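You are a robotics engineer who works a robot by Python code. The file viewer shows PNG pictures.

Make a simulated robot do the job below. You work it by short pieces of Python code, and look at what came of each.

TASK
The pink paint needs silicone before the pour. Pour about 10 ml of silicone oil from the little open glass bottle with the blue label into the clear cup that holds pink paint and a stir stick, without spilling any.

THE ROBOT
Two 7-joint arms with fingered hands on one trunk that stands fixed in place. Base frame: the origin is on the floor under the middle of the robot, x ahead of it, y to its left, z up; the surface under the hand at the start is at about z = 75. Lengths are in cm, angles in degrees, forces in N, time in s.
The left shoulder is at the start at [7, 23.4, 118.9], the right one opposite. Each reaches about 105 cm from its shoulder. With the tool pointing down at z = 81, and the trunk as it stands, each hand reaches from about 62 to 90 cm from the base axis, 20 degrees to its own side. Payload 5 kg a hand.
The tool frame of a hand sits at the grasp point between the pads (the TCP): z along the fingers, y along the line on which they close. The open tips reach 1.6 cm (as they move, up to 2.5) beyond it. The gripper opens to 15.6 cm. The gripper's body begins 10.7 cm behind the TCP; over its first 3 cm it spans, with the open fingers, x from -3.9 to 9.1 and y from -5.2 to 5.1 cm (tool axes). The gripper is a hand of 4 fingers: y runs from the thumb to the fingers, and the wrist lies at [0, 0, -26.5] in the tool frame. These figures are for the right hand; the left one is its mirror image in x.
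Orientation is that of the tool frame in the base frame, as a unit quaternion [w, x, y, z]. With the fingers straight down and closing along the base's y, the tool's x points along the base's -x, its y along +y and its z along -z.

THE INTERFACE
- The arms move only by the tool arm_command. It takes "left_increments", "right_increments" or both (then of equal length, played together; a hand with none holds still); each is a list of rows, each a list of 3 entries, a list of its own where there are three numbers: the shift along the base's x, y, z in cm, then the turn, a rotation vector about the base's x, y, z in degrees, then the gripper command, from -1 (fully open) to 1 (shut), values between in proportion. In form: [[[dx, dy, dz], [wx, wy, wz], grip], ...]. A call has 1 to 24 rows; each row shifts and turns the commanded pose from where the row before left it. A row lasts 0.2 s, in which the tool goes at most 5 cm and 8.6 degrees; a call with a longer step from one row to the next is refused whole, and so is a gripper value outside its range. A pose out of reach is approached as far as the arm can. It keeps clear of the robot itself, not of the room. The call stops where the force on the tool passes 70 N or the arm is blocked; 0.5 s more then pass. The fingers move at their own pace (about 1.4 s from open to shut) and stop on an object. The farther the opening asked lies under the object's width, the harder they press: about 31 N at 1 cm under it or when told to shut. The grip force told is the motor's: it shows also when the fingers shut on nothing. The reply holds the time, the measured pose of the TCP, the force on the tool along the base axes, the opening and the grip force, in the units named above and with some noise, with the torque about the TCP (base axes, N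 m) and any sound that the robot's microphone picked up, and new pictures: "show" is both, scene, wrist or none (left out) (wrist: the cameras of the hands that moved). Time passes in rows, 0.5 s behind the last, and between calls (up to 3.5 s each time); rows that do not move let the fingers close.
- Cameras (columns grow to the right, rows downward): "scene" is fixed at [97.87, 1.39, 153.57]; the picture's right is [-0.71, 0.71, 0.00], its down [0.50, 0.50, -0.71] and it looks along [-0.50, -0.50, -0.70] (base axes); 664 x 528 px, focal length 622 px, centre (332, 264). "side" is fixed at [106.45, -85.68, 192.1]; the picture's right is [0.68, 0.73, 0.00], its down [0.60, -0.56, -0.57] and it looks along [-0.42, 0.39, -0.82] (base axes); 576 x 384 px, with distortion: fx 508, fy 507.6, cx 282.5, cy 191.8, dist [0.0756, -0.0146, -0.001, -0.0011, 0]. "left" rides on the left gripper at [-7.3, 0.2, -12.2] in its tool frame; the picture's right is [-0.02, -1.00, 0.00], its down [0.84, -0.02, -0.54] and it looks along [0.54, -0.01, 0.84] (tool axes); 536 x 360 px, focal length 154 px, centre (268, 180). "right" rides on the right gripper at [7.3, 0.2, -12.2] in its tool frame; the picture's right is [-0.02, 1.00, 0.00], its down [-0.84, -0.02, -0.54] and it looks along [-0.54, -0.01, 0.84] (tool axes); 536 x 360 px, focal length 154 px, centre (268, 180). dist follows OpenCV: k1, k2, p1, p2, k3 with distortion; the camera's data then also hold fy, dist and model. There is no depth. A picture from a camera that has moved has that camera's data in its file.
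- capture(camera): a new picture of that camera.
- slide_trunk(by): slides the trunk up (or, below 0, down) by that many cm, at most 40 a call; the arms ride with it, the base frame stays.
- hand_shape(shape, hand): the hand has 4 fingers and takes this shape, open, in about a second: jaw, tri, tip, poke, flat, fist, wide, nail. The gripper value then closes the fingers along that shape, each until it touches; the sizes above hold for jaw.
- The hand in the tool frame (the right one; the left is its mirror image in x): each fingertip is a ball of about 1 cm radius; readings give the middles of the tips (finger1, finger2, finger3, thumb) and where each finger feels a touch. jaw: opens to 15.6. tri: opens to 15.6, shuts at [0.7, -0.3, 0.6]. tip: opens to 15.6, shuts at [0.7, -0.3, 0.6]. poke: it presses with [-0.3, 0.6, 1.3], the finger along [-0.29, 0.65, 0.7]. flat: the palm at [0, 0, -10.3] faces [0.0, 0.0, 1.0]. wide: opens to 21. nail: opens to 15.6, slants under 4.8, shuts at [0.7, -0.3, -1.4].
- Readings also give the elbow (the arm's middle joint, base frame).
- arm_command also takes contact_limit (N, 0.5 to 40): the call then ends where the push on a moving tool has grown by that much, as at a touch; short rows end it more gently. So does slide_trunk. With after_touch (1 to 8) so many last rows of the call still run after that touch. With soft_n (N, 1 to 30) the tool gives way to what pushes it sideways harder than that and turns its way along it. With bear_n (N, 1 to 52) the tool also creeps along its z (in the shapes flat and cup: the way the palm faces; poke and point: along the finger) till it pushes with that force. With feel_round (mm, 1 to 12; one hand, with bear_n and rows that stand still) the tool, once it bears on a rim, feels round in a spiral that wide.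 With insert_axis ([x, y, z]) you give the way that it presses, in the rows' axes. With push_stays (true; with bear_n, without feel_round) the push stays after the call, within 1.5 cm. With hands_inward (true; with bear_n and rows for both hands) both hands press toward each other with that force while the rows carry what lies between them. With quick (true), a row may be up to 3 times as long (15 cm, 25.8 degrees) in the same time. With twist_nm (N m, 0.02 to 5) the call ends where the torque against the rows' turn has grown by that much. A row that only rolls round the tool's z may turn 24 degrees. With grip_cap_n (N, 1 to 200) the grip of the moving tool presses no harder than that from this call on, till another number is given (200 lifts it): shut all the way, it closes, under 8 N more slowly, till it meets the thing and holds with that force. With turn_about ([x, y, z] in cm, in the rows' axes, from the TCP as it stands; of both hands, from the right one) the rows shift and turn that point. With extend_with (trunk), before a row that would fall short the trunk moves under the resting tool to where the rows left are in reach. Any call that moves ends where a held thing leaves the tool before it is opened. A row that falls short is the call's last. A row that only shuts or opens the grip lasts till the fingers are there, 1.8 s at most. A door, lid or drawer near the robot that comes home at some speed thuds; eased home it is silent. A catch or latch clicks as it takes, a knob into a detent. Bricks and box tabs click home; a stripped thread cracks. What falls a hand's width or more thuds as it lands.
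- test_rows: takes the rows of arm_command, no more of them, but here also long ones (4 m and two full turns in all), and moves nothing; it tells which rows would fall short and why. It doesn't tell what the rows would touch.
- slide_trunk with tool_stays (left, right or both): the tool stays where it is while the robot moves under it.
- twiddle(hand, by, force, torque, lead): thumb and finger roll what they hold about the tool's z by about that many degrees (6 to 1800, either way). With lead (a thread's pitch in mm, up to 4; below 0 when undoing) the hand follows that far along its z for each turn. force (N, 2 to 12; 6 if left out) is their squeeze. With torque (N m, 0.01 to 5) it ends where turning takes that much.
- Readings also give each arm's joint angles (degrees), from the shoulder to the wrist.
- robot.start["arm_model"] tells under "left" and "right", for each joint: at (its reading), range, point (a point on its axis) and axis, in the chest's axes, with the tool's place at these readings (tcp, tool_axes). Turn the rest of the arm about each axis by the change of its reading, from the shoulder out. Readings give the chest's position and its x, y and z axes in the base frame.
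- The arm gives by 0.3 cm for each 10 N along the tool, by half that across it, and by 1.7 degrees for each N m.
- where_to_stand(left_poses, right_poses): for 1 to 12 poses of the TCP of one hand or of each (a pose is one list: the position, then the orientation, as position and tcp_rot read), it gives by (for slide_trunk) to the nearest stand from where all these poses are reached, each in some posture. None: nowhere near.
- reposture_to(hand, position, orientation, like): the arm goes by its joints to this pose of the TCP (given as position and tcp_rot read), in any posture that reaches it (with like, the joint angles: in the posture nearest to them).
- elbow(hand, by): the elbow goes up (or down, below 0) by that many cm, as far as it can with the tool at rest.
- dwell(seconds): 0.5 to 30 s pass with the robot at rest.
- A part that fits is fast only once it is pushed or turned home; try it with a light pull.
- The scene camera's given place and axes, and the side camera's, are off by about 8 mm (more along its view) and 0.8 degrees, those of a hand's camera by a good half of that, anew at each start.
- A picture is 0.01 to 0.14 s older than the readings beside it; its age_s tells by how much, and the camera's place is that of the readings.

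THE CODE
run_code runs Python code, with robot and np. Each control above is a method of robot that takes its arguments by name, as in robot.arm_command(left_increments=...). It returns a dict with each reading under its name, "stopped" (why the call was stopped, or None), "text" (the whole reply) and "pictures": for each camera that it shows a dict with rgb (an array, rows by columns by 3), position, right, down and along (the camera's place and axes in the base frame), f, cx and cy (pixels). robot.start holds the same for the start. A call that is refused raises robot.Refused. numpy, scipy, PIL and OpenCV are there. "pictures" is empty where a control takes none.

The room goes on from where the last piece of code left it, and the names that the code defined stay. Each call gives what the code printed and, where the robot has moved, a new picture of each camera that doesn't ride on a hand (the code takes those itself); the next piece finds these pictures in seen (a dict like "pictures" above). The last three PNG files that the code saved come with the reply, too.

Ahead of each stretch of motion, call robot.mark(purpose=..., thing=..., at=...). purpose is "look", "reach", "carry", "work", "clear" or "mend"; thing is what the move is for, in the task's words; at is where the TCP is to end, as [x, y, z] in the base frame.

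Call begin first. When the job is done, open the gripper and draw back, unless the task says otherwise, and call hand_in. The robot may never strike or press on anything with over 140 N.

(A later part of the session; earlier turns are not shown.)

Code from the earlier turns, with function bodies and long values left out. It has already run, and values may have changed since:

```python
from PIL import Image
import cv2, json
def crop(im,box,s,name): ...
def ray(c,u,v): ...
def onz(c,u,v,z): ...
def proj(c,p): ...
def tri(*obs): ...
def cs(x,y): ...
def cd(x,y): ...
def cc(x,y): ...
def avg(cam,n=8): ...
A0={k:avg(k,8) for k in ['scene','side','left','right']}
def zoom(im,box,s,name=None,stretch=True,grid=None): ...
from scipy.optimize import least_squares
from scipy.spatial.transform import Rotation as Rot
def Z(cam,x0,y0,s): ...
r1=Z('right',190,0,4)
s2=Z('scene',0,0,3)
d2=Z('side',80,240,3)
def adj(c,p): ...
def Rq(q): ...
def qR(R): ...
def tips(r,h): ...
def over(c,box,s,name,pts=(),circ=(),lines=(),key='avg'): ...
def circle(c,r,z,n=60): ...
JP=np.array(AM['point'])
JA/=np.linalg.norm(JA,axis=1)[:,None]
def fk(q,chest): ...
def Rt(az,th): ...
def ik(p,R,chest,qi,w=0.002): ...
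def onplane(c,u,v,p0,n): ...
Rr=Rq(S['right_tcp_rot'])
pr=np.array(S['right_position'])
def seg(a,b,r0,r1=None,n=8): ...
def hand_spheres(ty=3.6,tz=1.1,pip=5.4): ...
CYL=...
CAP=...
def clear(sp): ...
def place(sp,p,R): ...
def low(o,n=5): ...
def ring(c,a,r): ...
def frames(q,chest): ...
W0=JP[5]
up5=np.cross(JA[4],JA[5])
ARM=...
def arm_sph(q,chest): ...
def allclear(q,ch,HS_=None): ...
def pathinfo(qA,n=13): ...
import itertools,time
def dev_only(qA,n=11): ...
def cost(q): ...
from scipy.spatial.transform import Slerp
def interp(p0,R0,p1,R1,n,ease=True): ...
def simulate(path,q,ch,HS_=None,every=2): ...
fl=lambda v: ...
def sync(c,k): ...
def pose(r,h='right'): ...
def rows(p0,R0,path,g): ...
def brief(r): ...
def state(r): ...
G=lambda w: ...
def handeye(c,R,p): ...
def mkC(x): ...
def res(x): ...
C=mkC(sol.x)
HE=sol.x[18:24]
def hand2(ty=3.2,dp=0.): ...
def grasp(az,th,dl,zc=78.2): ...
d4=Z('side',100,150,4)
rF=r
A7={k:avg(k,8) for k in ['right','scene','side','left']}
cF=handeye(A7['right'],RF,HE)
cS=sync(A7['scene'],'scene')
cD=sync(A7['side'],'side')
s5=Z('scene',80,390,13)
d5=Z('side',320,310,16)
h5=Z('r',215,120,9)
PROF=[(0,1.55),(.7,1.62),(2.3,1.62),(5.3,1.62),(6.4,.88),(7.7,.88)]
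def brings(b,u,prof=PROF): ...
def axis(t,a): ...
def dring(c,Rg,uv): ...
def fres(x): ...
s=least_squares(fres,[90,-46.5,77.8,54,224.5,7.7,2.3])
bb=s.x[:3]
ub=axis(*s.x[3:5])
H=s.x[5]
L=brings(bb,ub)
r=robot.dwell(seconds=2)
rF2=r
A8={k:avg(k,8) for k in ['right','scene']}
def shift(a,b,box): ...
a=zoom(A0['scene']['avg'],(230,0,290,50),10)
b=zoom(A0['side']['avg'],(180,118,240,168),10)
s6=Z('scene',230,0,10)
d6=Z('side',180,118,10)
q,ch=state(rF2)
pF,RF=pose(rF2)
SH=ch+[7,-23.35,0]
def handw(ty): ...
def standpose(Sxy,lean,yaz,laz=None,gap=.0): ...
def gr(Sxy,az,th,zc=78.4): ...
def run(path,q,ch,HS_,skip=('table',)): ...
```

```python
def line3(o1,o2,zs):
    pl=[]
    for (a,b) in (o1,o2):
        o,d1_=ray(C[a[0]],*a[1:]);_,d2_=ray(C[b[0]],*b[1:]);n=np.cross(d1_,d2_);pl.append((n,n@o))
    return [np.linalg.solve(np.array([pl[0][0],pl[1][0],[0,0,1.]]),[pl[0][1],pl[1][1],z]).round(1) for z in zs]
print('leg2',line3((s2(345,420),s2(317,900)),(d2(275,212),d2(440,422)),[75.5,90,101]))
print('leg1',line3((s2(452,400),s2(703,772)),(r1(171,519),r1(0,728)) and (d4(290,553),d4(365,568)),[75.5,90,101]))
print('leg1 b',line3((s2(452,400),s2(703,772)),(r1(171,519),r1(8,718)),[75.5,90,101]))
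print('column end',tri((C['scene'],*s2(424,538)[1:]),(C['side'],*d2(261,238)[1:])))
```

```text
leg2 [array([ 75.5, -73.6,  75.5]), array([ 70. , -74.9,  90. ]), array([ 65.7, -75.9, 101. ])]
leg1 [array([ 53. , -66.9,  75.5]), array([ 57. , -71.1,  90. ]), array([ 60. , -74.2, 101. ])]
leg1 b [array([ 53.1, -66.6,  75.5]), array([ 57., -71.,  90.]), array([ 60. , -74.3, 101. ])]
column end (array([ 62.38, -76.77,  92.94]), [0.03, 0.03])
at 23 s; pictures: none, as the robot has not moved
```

```python
CYL.pop('hub',None)
CAP.update({'leg2':(np.array([65.7,-75.9,101.]),np.array([75.6,-73.5,75.5]),1.05),'leg1':(np.array([60,-74.25,101.]),np.array([53,-66.8,75.5]),1.05),
 'column':(np.array([62.4,-76.75,93.]),np.array([62.4,-76.75,114.]),1.3),'hub':(np.array([62.45,-76.7,102.5]),np.array([62.45,-76.7,113.]),4.1)})
e1_=np.cross(JA[5],[0,0,1.]);e1_/=np.linalg.norm(e1_);e2_=np.cross(JA[5],e1_)
ARM[5]=[np.r_[W0+k*JA[5]+2.7*(np.cos(t)*e1_+np.sin(t)*e2_),1.7] for k in (-2.2,0,2.2) for t in np.linspace(0,2*np.pi,10,endpoint=False)]+seg(W0+[0,0,-3.5],W0+[0,0,-3.5],4.1,4.1,1)
FE=W0-7*JA[5]
ARM[4]=seg(JP[4]+1.2*up5,FE+1.2*up5,3.7,3.0,14)+seg(JP[4]-1.2*up5,FE-1.2*up5,3.7,3.0,14)+[np.r_[FE+1.2*JA[4],3.1]]
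ARMa={i:np.array(s_) for i,s_ in ARM.items()}
def arm_sph(q,chest):
    F=frames(q,chest); return np.vstack([place(s_,F[i][1],F[i][0]) for i,s_ in ARMa.items()])
def handw(ty):
    h=hand2(ty,dp=(ty-3.3)*.37); h=h[:-8]
    return np.vstack([h,seg([0,0,-17],[0,0,-21],3.8,3.4,3),seg([-4.5,0,-12.6],[-4.5,0,-14.7],1.2,1.2,3),seg([7.4,0,-12],[7.6,0,-14],2,2,2)])
H34=handw(3.5);H1=handw(1.0)
t0=time.time()
for Sxy in [(85,-53),(86,-52.5),(86,-54),(87,-53),(87,-54.5),(88,-54)]:
  Sxy=np.array(Sxy,float)
  for az in (26,31,36):
    p2,R2=gr(Sxy,az,15)
    q2,e2,m2=run([(p2,R2)],np.array([60,64,-63,55,156,-42,5.]),ch,H34,skip=())
    print(Sxy,az,round(np.linalg.norm(Sxy-SH[:2]),1),'| grasp',q2.round(0),e2,low(m2,5))
```

```text
[ 85. -53.] 26 83.3 | grasp [ 59.  68. -65.  63. 157. -33.   8.] 0.0 {'table': 0.5, 'white': 1.1, 'dark': 1.9, 'leg1': 2.0, 'darkcap': 2.4}
[ 85. -53.] 31 83.3 | grasp [ 60.  64. -63.  55. 156. -42.   6.] 0.0 {'table': 0.5, 'white': 1.4, 'leg1': 2.0, 'blackstick': 2.0, 'dark': 2.5}
[ 85. -53.] 36 83.3 | grasp [ 62.  60. -62.  46. 154. -52.   3.] 0.0 {'table': 0.5, 'blackstick': 0.8, 'leg1': 1.4, 'white': 1.6, 'greenstick': 2.6}
[ 86.  -52.5] 26 84.1 | grasp [ 60.  66. -65.  61. 156. -33.   9.] 0.0 {'table': 0.5, 'white': 1.0, 'dark': 1.3, 'darkcap': 1.8, 'blackstick': 2.0}
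[ 86.  -52.5] 31 84.1 | grasp [ 61.  62. -63.  54. 155. -42.   6.] 0.0 {'table': 0.5, 'blackstick': 1.3, 'dark': 2.0, 'white': 2.0, 'darkcap': 2.5}
[ 86.  -52.5] 36 84.1 | grasp [ 64.  58. -62.  44. 153. -52.   3.] 0.0 {'blackstick': 0.4, 'table': 0.5, 'leg1': 2.2, 'white': 2.3, 'bluestick': 2.6}
[ 86. -54.] 26 84.6 | grasp [ 60.  65. -64.  58. 156. -35.   8.] 0.0 {'table': 0.5, 'blackstick': 2.1, 'white': 2.4, 'leg1': 2.4, 'bluestick': 2.8}
[ 86. -54.] 31 84.6 | grasp [ 62.  61. -63.  50. 154. -45.   5.] 0.0 {'table': 0.5, 'blackstick': 1.1, 'leg1': 2.1, 'greenstick': 2.6, 'white': 2.8}
[ 86. -54.] 36 84.6 | grasp [ 65.  56. -61.  38. 152. -56.   3.] 0.0 {'blackstick': 0.3, 'table': 0.5, 'leg1': 1.1, 'leg2': 2.5, 'bluestick': 2.8}
[ 87. -53.] 26 85.2 | grasp [ 61.  64. -65.  57. 155. -34.   9.] 0.0 {'table': 0.5, 'blackstick': 1.6, 'white': 1.9, 'dark': 2.0, 'bluestick': 2.2}
[ 87. -53.] 31 85.2 | grasp [ 63.  60. -63.  49. 153. -44.   6.] 0.0 {'table': 0.5, 'blackstick': 0.7, 'bluestick': 2.4, 'dark': 2.6, 'white': 2.9}
[ 87. -53.] 36 85.2 | grasp [ 66.  54. -61.  37. 151. -55.   3.] 0.0 {'blackstick': 0.3, 'table': 0.5, 'bluestick': 2.1, 'leg1': 2.4, 'leg2': 2.7}
[ 87.  -54.5] 26 85.7 | grasp [ 62.  63. -64.  54. 154. -37.   8.] 0.0 {'table': 0.5, 'blackstick': 1.4, 'bluestick': 2.7, 'greenstick': 2.9, 'leg1': 3.1}
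[ 87.  -54.5] 31 85.7 | grasp [ 63.  58. -62.  44. 153. -47.   5.] 0.0 {'table': 0.5, 'blackstick': 0.5, 'leg1': 2.0, 'bluestick': 2.8, 'greenstick': 3.0}
[ 87.  -54.5] 36 85.7 | grasp [ 67.  51. -60.  30. 149. -59.   1.] 0.0 {'table': 0.5, 'blackstick': 0.6, 'leg2': 1.4, 'leg1': 1.5, 'bluestick': 2.0}
[ 88. -54.] 26 86.5 | grasp [ 63.  61. -64.  52. 153. -37.   8.] 0.0 {'table': 0.5, 'blackstick': 0.9, 'bluestick': 2.1, 'greenstick': 3.2, 'dark': 3.2}
[ 88. -54.] 31 86.5 | grasp [ 65.  56. -62.  42. 152. -48.   5.] 0.0 {'blackstick': 0.3, 'table': 0.5, 'bluestick': 2.1, 'leg1': 2.9, 'greenstick': 3.6}
[ 88. -54.] 36 86.5 | grasp [ 69.  47. -58.  24. 146. -61.   1.] 0.0 {'table': 0.5, 'bluestick': 1.2, 'leg2': 1.3, 'blackstick': 1.4, 'leg1': 2.5}
at 23 s; pictures: none, as the robot has not moved
```

```python
Sxy=np.array([85.5,-54.])
bT=np.array([.11,-.15,5.35])
def frombase(bxy,R,gap):
    tilt=np.arccos(-R[2,2]); b=np.r_[bxy,74.9+gap+1.6*np.sin(tilt)]; return b-R@bT,R
p1,R1=standpose(Sxy,14.5,27-90,170,gap=.15)
Rm=Rt(24,43)
bnow=pF+RF@bT; gapnow=bnow[2]-1.6*np.sin(np.arccos(-RF[2,2]))-74.9
print(bnow,gapnow)
def ease(n,k=.6):
    s=np.linspace(0,1,n+1)[1:]; return (1-k)*s+k*(0.5-0.5*np.cos(np.pi*s))
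sl=Slerp([0,1],Rot.from_matrix([RF,Rm]))
pathA=[frombase(bnow[:2]+(Sxy-bnow[:2])*t,sl(min(t,1)).as_matrix(),gapnow+(.35-gapnow)*min(1,t*1.8)) for t in ease(9)]
sl2=Slerp([0,1],Rot.from_matrix([Rm,R1]))
pathB=[frombase(Sxy,sl2(min(t,1)).as_matrix(),.35-.2*min(1,t*3)) for t in ease(12)]
qq=simulate(pathA,q,ch,H1,1); print(); qq=simulate(pathB,qq,ch,H1,1)
print(low(allclear(qq,ch,H34)))
rwA=rows(pF,RF,pathA,1.);rwB=rows(*pathA[-1],pathB,1.)
print(robot.test_rows(right_increments=rwA+rwB)['text'])
```

```text
[ 90.56634988 -45.98130477  78.18181718] 1.8469146375140184
0 [ 75.  51. -70.  38. 137. -61.  14.] 0.0 [ 31. -49. 100.] {'dark': 1.3, 'darkcap': 1.8, 'table': 2.4, 'leg2': 2.8}
1 [ 75.  55. -72.  44. 136. -58.  18.] 0.0 [ 29. -50. 101.] {'dark': 1.5, 'darkcap': 2.0, 'table': 2.2, 'white': 2.7}
2 [ 76.  58. -74.  50. 135. -54.  23.] 0.0 [ 28. -52. 101.] {'dark': 1.7, 'table': 2.1, 'darkcap': 2.2, 'white': 2.5}
3 [ 76.  62. -77.  56. 132. -51.  29.] 0.0 [ 26. -53. 102.] {'table': 1.9, 'dark': 2.1, 'white': 2.2, 'darkcap': 2.6}
4 [ 78.  64. -80.  61. 128. -48.  35.] 0.0 [ 25. -54. 102.] {'table': 1.7, 'white': 1.8, 'dark': 2.6, 'darkcap': 3.1}
5 [ 79.  67. -82.  65. 123. -46.  42.] 0.0 [ 24. -54. 103.] {'white': 1.6, 'table': 1.9, 'dark': 3.1, 'darkcap': 3.6}
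6 [ 81.  68. -84.  68. 119. -44.  49.] 0.0 [ 23. -55. 103.] {'white': 1.4, 'table': 2.0, 'dark': 3.6, 'darkcap': 4.1}
7 [ 82.  69. -86.  70. 115. -44.  53.] 0.0 [ 22. -55. 104.] {'white': 1.4, 'table': 2.2, 'dark': 3.9, 'darkcap': 4.4}
8 [ 83.  70. -87.  72. 113. -44.  57.] 0.0 [ 22. -55. 104.] {'white': 1.4, 'table': 2.2, 'dark': 4.2, 'darkcap': 4.7}

0 [ 84.  69. -87.  71. 111. -45.  58.] 0.0 [ 22. -55. 104.] {'white': 1.4, 'table': 2.3, 'dark': 4.0, 'darkcap': 4.5}
1 [ 85.  68. -88.  71. 108. -47.  60.] 0.0 [ 23. -55. 104.] {'white': 1.4, 'table': 2.4, 'dark': 3.7, 'darkcap': 4.2}
2 [ 86.  67. -89.  70. 105. -49.  62.] 0.0 [ 24. -54. 104.] {'white': 1.4, 'table': 2.5, 'dark': 3.4, 'darkcap': 3.9}
3 [ 88.  65. -90.  69. 103. -52.  65.] 0.0 [ 25. -54. 105.] {'white': 1.5, 'table': 2.7, 'dark': 3.1, 'darkcap': 3.6}
4 [ 89.  63. -91.  67. 100. -55.  66.] 0.0 [ 26. -53. 105.] {'white': 1.7, 'dark': 2.7, 'table': 2.8, 'darkcap': 3.2}
5 [ 90.  60. -92.  65.  98. -59.  68.] 0.0 [ 27. -52. 106.] {'white': 1.8, 'dark': 2.4, 'darkcap': 2.9, 'table': 3.0}
6 [ 92.  57. -94.  62.  96. -63.  69.] 0.0 [ 29. -51. 106.] {'white': 2.0, 'dark': 2.1, 'darkcap': 2.6, 'table': 3.2}
7 [ 92.  54. -95.  59.  94. -66.  69.] 0.0 [ 30. -50. 106.] {'dark': 2.0, 'white': 2.3, 'darkcap': 2.5, 'table': 3.4}
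8 [ 93.  51. -96.  56.  93. -69.  69.] 0.0 [ 32. -48. 107.] {'dark': 1.9, 'darkcap': 2.4, 'white': 2.6, 'table': 3.5}
9 [ 93.  48. -96.  52.  93. -71.  69.] 0.0 [ 33. -47. 107.] {'dark': 1.9, 'darkcap': 2.4, 'white': 2.9, 'table': 3.6}
10 [ 94.  45. -97.  49.  92. -73.  68.] 0.0 [ 34. -46. 107.] {'dark': 2.0, 'darkcap': 2.5, 'white': 3.1, 'table': 3.7}
11 [ 94.  43. -97.  47.  92. -74.  68.] 0.0 [ 35. -45. 107.] {'dark': 2.0, 'darkcap': 2.5, 'white': 3.3, 'table': 3.7}
{'dark': 1.2, 'darkcap': 1.7, 'white': 2.9, 'table': 3.4, 'bluejar': 5.5}
every row is in reach
right fingertips at the last pose, as now bent (base frame): [[86.4, -53.5, 80.6], [82.6, -55.5, 79.7], [82.0, -54.2, 79.4], [85.9, -52.2, 80.4]]
at 23 s; pictures: scene, side
```

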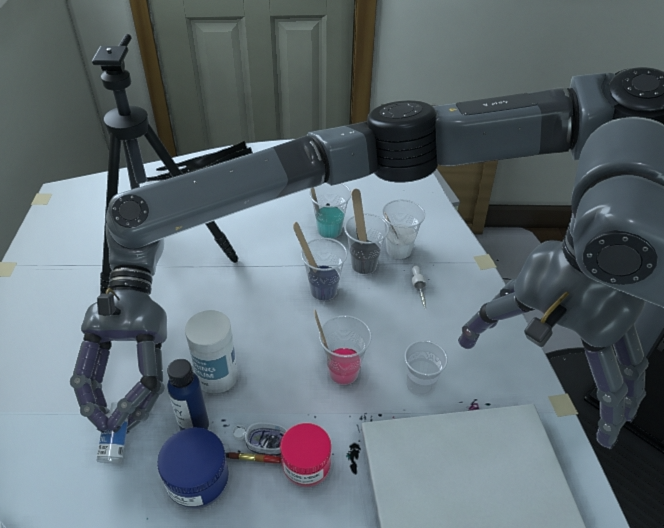

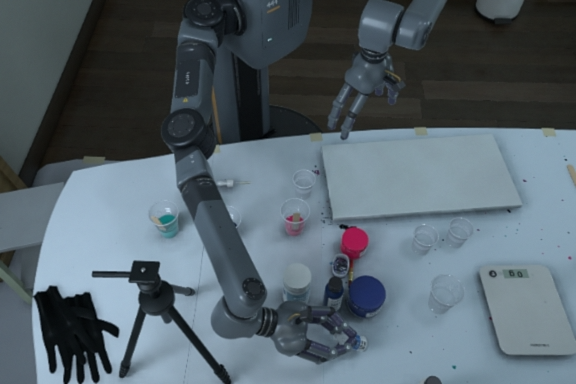

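```python
Rm=Rt(27,43)
sl=Slerp([0,1],Rot.from_matrix([RF,Rm]))
pathA=[frombase(bnow[:2]+(Sxy-bnow[:2])*t,sl(min(t,1)).as_matrix(),gapnow+(.45-gapnow)*min(1,t*1.8)) for t in ease(12,.8)]
print(run(pathA,q,ch,H1)[1],low(run(pathA,q,ch,H1)[2]))
robot.mark(purpose='mend',thing='little glass bottle with the blue label',at=fl(p1.round(1)))
r=robot.arm_command(right_increments=rows(pF,RF,pathA,1.)); brief(r); rG=r
print(pathA[-1][0])
A9={k:avg(k,5) for k in ['right','scene','side']}
print('hand cam neck',shift(A8['right']['avg'],A9['right']['avg'],(255,178,282,200)))
a=zoom(A8['right']['avg'],(235,130,305,215),8);b=zoom(A9['right']['avg'],(235,130,305,215),8)
Image.fromarray(np.hstack([a,b])).save('a.png')
pN,RN=pose(r);L=brings(pN+RN@bT,-RN[:,2])
over(sync(A9['scene'],'scene'),(60,340,180,475),8,'b.png',lines=L)
over(sync(A9['side'],'side'),(270,290,385,384),9,'c.png',lines=L)
```

```text
0.0 {'dark': 1.3, 'white': 1.7, 'darkcap': 1.8, 'leg2': 2.7, 'hub': 3.7}
stopped None
t: 25.7
right_position: [82.07, -55.88, 80.12]
right_tcp_rot: [-0.092, 0.892, 0.215, 0.387]
right_ft_force: [-0.2, -0.7, -2.0]
right_ft_torque: [-0.01, 0.01, 0.03]
right_width: 0.0
right_grip_force: 12.0
right_shape: jaw
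right_fingertips: [[2.25, 0.56, 0.61], [-2.27, 0.59, 0.62], [-2.15, -0.81, 0.69], [2.31, -0.79, 0.66]]
right_joint angles: [81.8, 68.6, -84.1, 68.1, 115.5, -47.1, 50.6]
right_elbow: [22.62, -54.85, 103.72]
right joints allow a turn about the tool's z of: [120.0, -220.0]
chest position: [0.11, -0.03, 105.5]
[ 82.01497651 -55.9440571   80.08840824]
hand cam neck (0.958, array([-0.043,  0.318], dtype=float32))
at 26 s; pictures: scene, side, a.png, b.png, c.png
```

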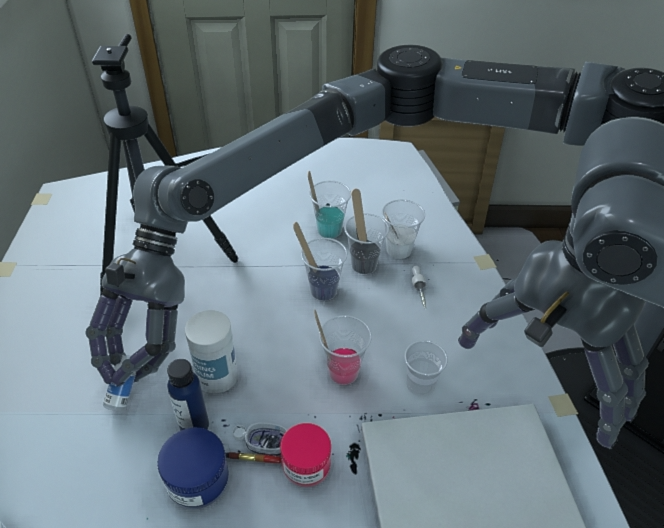

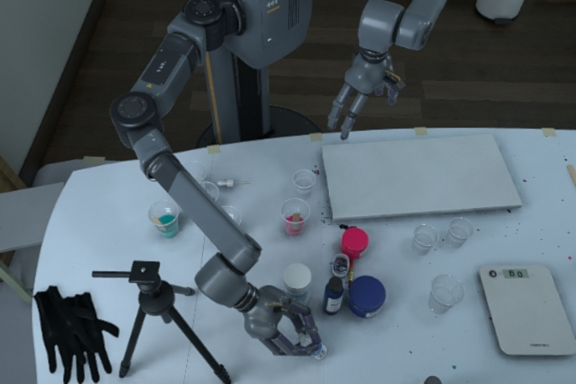

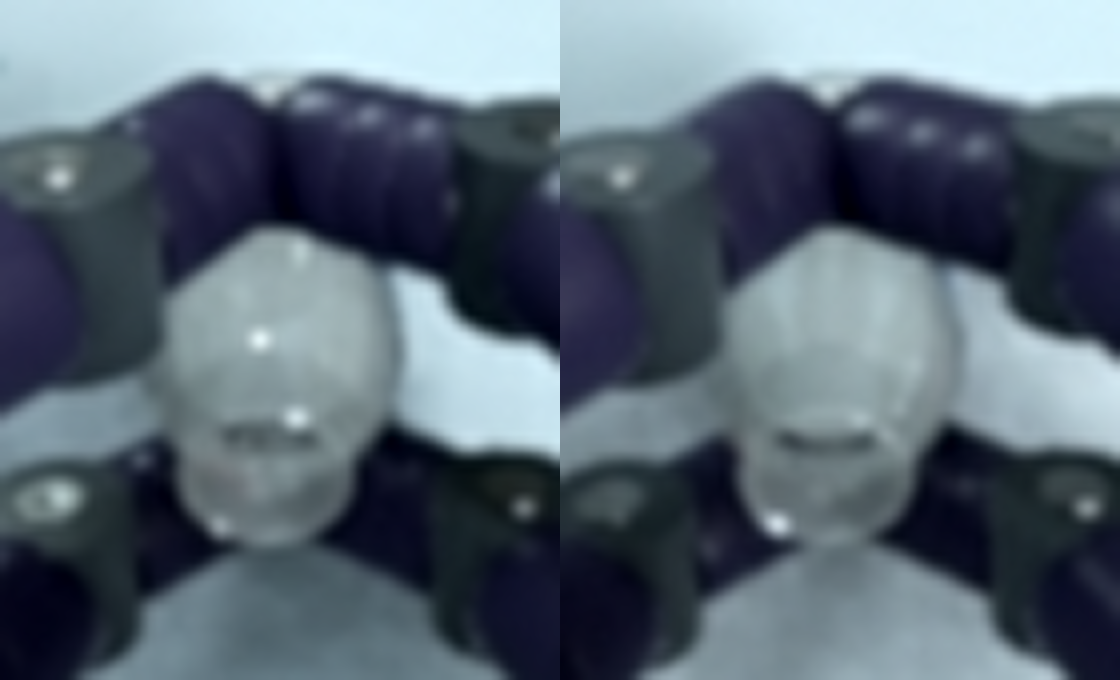

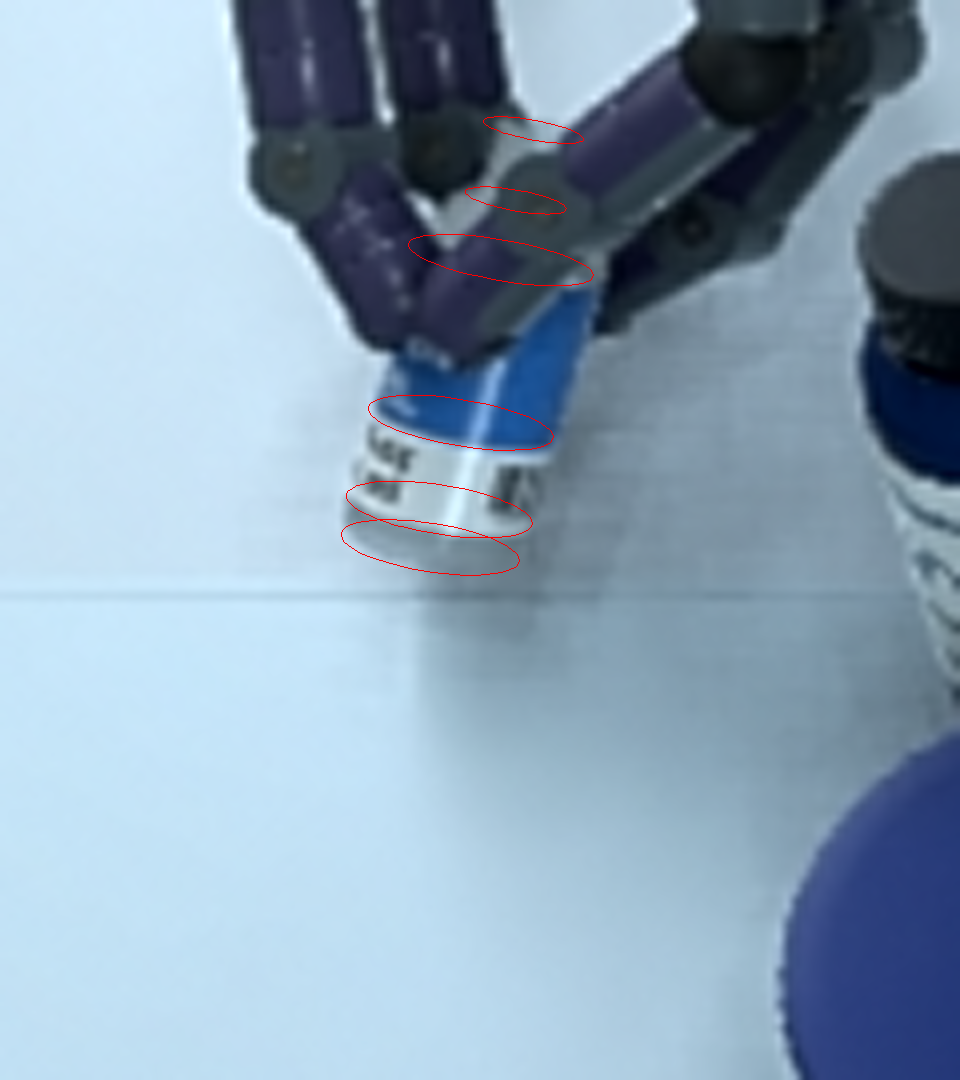

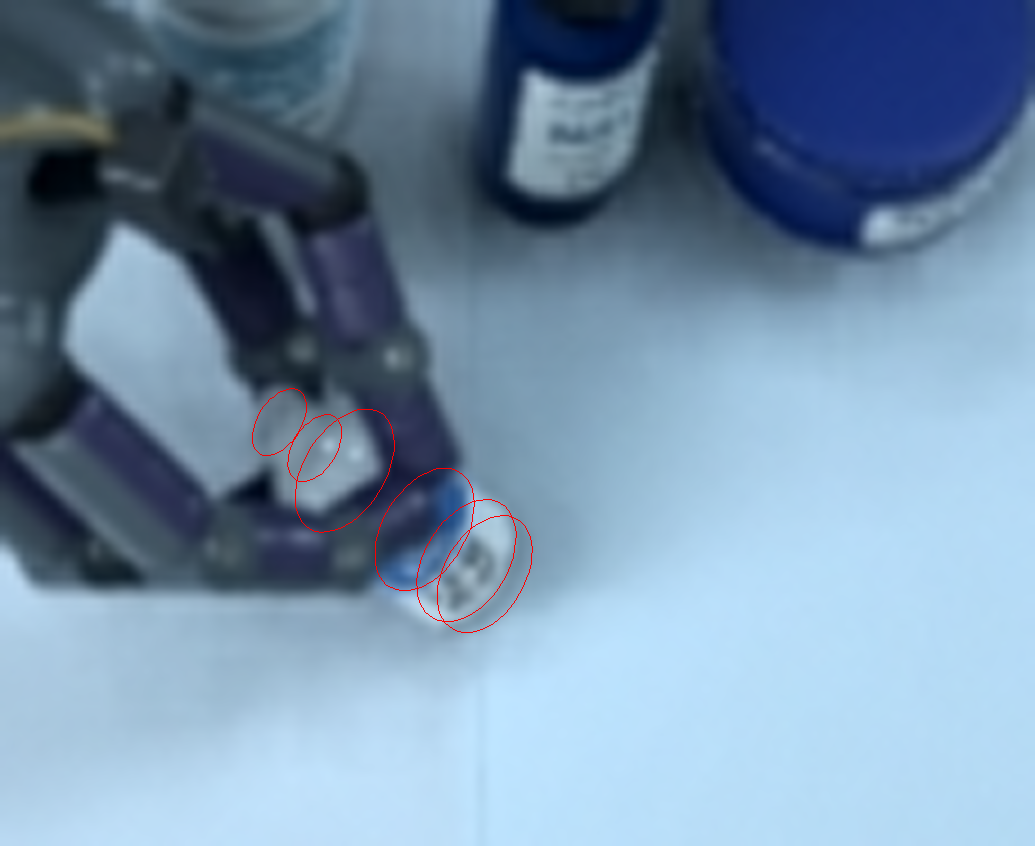

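```python
q,ch=state(rG)
p1,R1=standpose(Sxy,11.5,27-90,166,gap=.25)
sl2=Slerp([0,1],Rot.from_matrix([Rm,R1]))
pathB=[frombase(Sxy,sl2(min(t,1)).as_matrix(),.45-.2*min(1,t*2)) for t in ease(12,.7)]
qq,e,m=run(pathB,q,ch,H1);print(qq.round(0),e,low(m),low(allclear(qq,ch,H34)))
rwB=rows(*pathA[-1],pathB,1.)
t=robot.test_rows(right_increments=rwB);print(t['text'])
if 'fall short' not in t['text']:
    r=robot.arm_command(right_increments=rwB); brief(r); rH=r
    print(pathB[-1][0])
    A10={k:avg(k,5) for k in ['right','scene','side']}
    a=zoom(A8['right']['avg'],(235,130,305,215),8);b=zoom(A10['right']['avg'],(235,130,305,215),8)
    Image.fromarray(np.hstack([a,b])).save('a.png')
    pN,RN=pose(r);L=brings(pN+RN@bT,-RN[:,2])
    over(sync(A10['scene'],'scene'),(60,330,180,440),8,'b.png',lines=L)
    over(sync(A10['side'],'side'),(270,290,385,384),9,'c.png',lines=L)
```

```text
[ 93.  36. -97.  35.  93. -78.  62.] 0.0 {'white': 1.8, 'dark': 2.2, 'darkcap': 2.7, 'hub': 4.0, 'leg1': 4.8} {'dark': 1.4, 'darkcap': 1.9, 'white': 3.4, 'table': 3.6, 'bluejar': 5.5}
every row is in reach
right fingertips at the last pose, as now bent (base frame): [[86.7, -53.5, 80.6], [82.8, -55.5, 79.9], [82.2, -54.2, 79.6], [86.2, -52.2, 80.4]]
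stopped None
t: 29.0
right_position: [84.3, -53.97, 80.77]
right_tcp_rot: [0.046, 0.969, 0.227, 0.09]
right_ft_force: [0.6, -0.1, -1.0]
right_ft_torque: [0.03, -0.01, 0.01]
right_width: 0.0
right_grip_force: 12.1
right_shape: jaw
right_fingertips: [[2.25, 0.56, 0.61], [-2.27, 0.59, 0.62], [-2.15, -0.81, 0.69], [2.31, -0.79, 0.66]]
right_joint angles: [92.8, 37.0, -96.3, 36.2, 92.5, -77.7, 62.9]
right_elbow: [36.89, -41.9, 106.99]
right joints allow a turn about the tool's z of: [110.0, -230.0]
chest position: [0.05, 0.04, 105.73]
[ 84.43304977 -53.92517673  80.7142836 ]
at 29 s; pictures: scene, side, a.png, b.png, c.png
```

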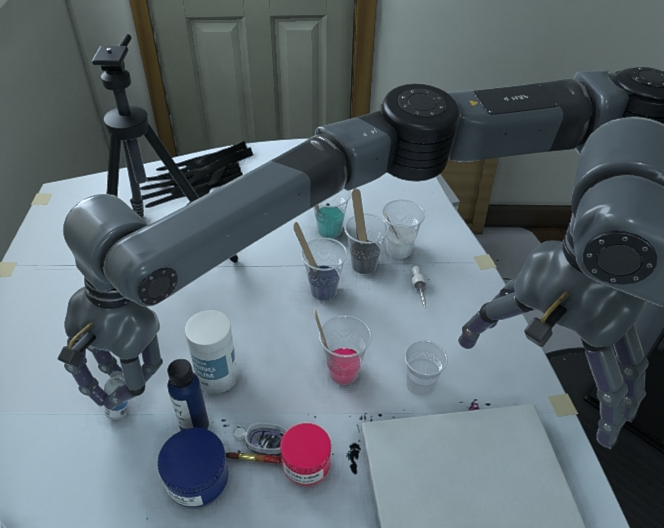

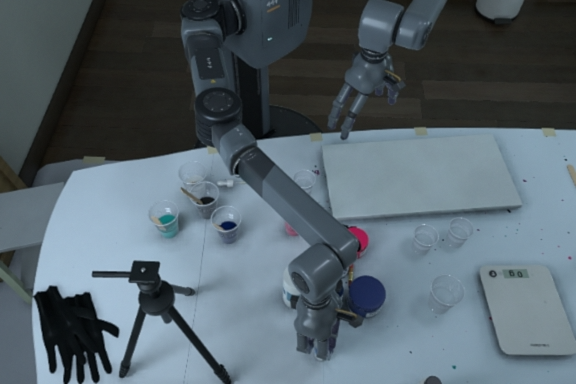

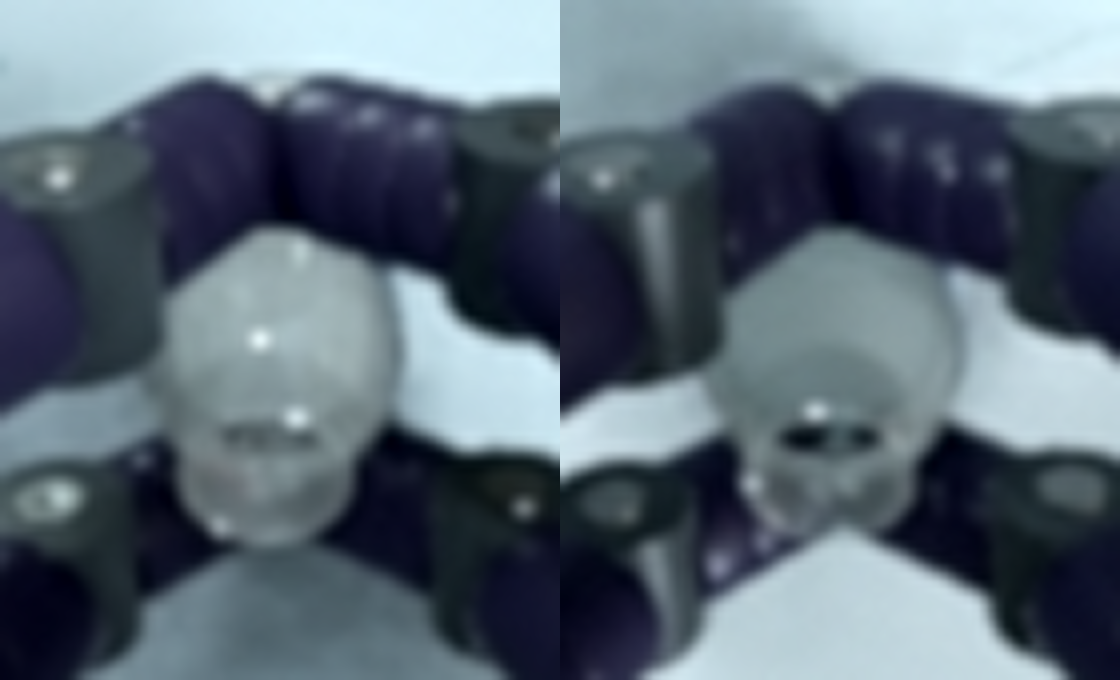

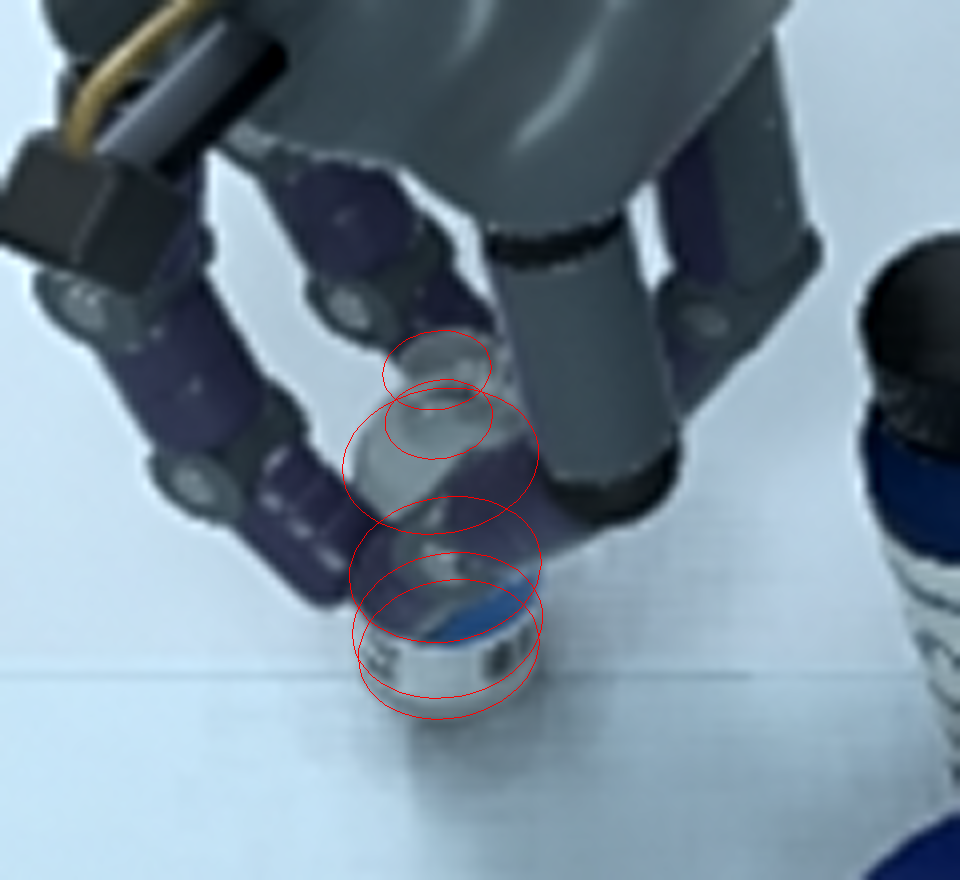

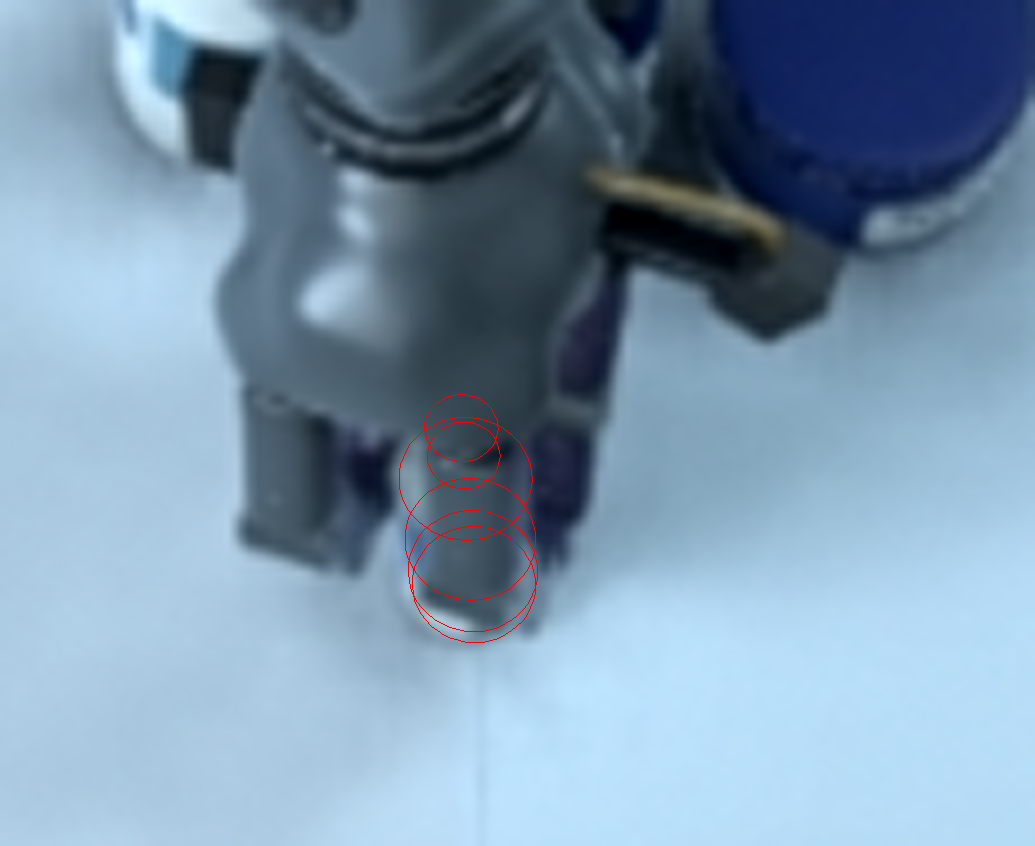

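```python
r=robot.arm_command(right_increments=[[[0,0,-.1],[0,0,0],1.]]*8,contact_limit=2); brief(r); rI=r
A11={k:avg(k,4) for k in ['right','scene']}
a=zoom(A10['right']['avg'],(235,130,305,215),8);b=zoom(A11['right']['avg'],(235,130,305,215),8)
Image.fromarray(np.hstack([a,b])).save('a.png')
pN,RN=pose(r);L=brings(pN+RN@bT,-RN[:,2])
print(pN+RN@bT, (pN+RN@bT)[2]-1.6*np.sin(np.arccos(-RN[2,2])))
over(sync(A11['scene'],'scene'),(60,330,180,440),8,'b.png',lines=L)
```

```text
stopped stopped in row 4 (right hand): the force on the tool changed by as much as was asked; the commanded pose now lies on the row's line, as far along as the tool got
t: 30.6
right_position: [84.42, -53.97, 80.65]
right_tcp_rot: [0.046, 0.968, 0.228, 0.09]
right_ft_force: [0.1, 0.0, 0.9]
right_ft_torque: [-0.03, -0.01, -0.02]
right_width: 0.0
right_grip_force: 12.5
right_shape: jaw
right_fingertips: [[2.25, 0.56, 0.61], [-2.27, 0.59, 0.62], [-2.21, -0.75, 0.53], [2.31, -0.79, 0.66]]
right_joint angles: [92.6, 36.7, -96.2, 35.5, 92.5, -77.6, 62.5]
right_elbow: [37.16, -41.68, 106.48]
right joints allow a turn about the tool's z of: [110.0, -230.0]
chest position: [0.03, 0.06, 105.73]
stopped in row 4 (right hand): the force on the tool changed by as much as was asked; the commanded pose now lies on the row's line, as far along as the tool got
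[ 85.49696829 -54.04382361  75.40673867] 75.08483385921465
at 31 s; pictures: scene, side, a.png, b.png
```

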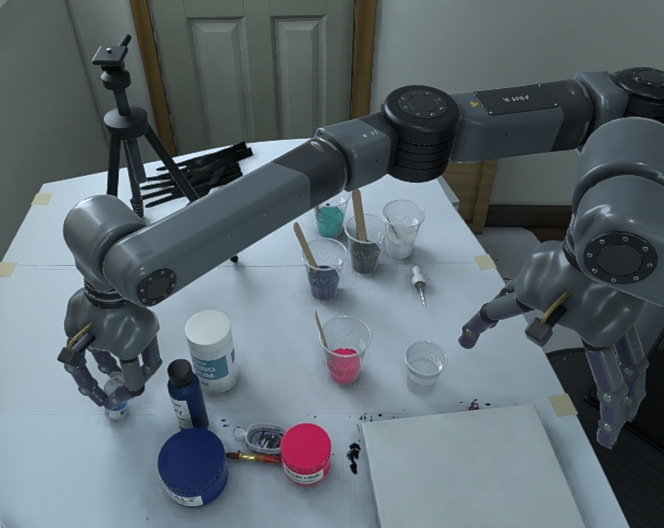

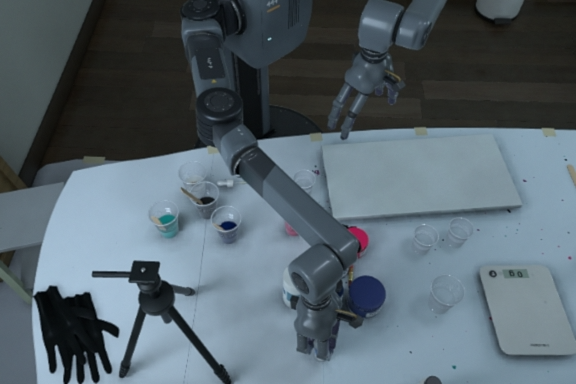

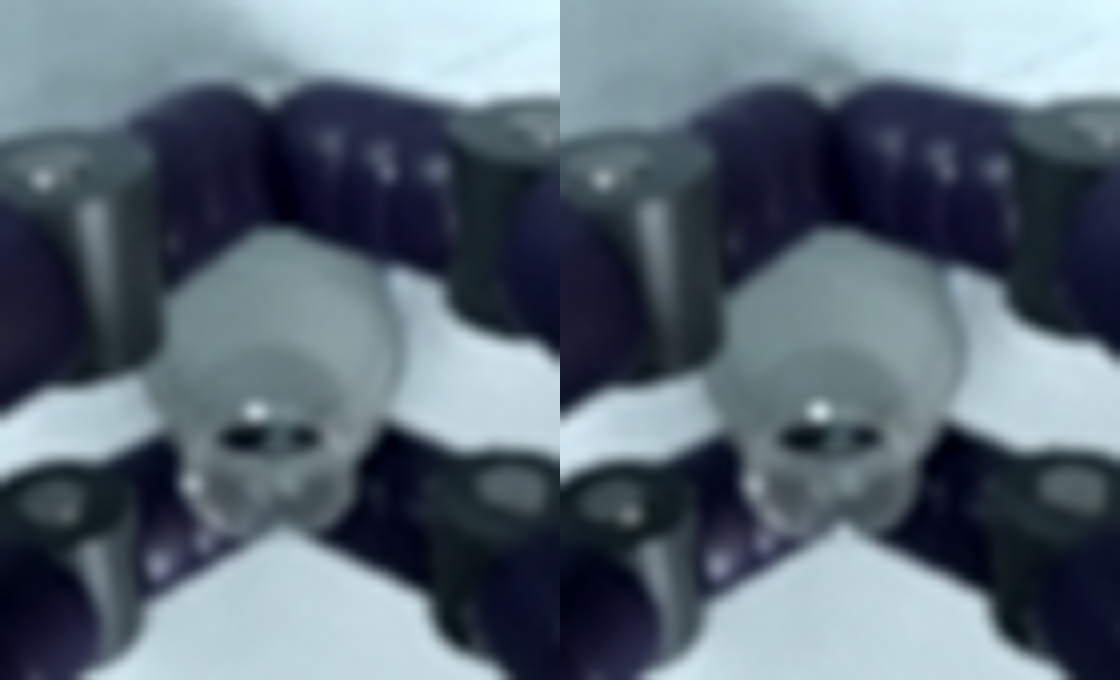

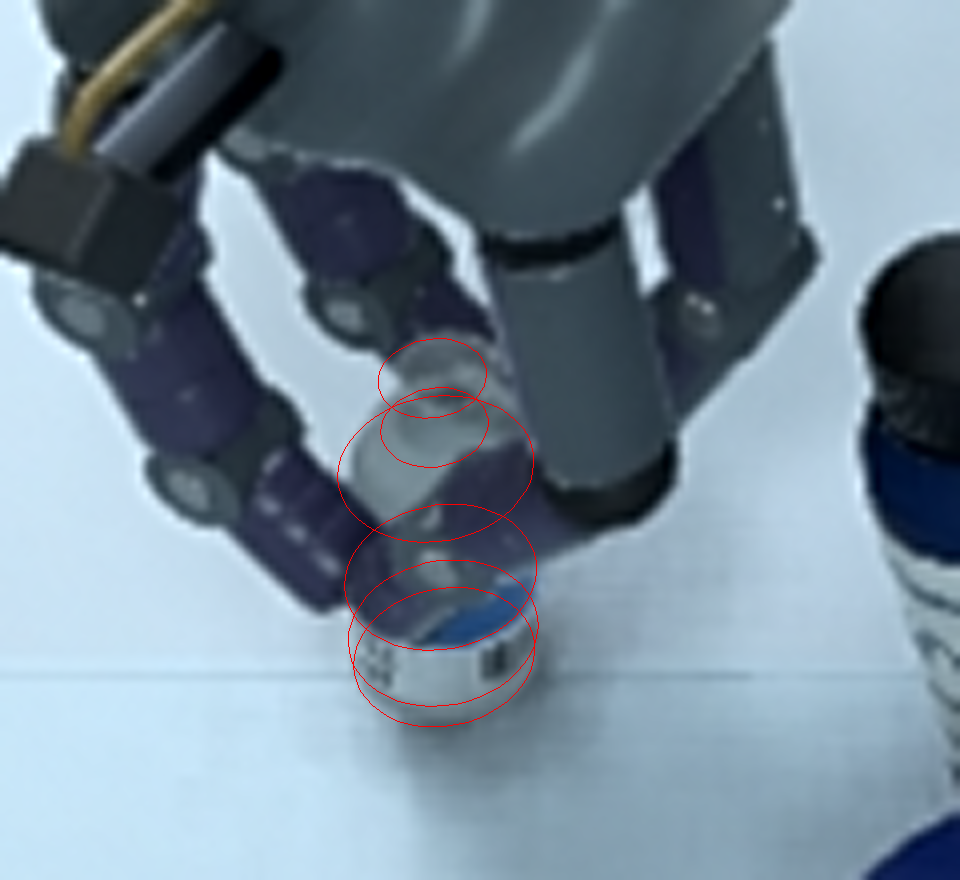

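```python
r=robot.arm_command(right_increments=[[[0,0,0],[0,0,0],G(w)] for w in (.6,1.2,1.8,2.3,2.8,3.3,3.9,4.8,6.0)]); brief(r); rJ=r
A12={k:avg(k,8) for k in ['right','scene','side']}
pJ,RJ=pose(r);cJ=handeye(A12['right'],RJ,HE)
L=brings(np.r_[85.5,-54.04,75.05],np.array([0,0,1.]))
over(cJ,(225,120,315,215),10,'a.png',lines=L)
over(sync(A12['scene'],'scene'),(85,360,150,430),14,'b.png',lines=L)
zoom(A12['scene']['avg'],(85,360,150,430),14,'c.png')
```

```text
stopped None
t: 33.7
right_position: [84.33, -53.81, 80.51]
right_tcp_rot: [0.046, 0.968, 0.228, 0.09]
right_ft_force: [0.7, -1.1, 0.4]
right_mean force: [0.01, -0.07, 0.22]
right_ft_torque: [0.0, 0.0, 0.0]
right_width: 5.27
right_grip_force: 0.1
right_shape: jaw
right_fingertips: [[2.26, 2.84, 0.38], [-2.21, 2.84, 0.4], [-2.19, -3.28, 0.48], [2.13, -3.63, 0.51]]
right_joint angles: [92.6, 36.9, -96.2, 36.0, 92.4, -77.6, 62.8]
right_elbow: [36.87, -42.13, 106.64]
right joints allow a turn about the tool's z of: [110.0, -230.0]
chest position: [0.04, 0.05, 105.73]
at 35 s; pictures: scene, side, a.png, b.png, c.png
```

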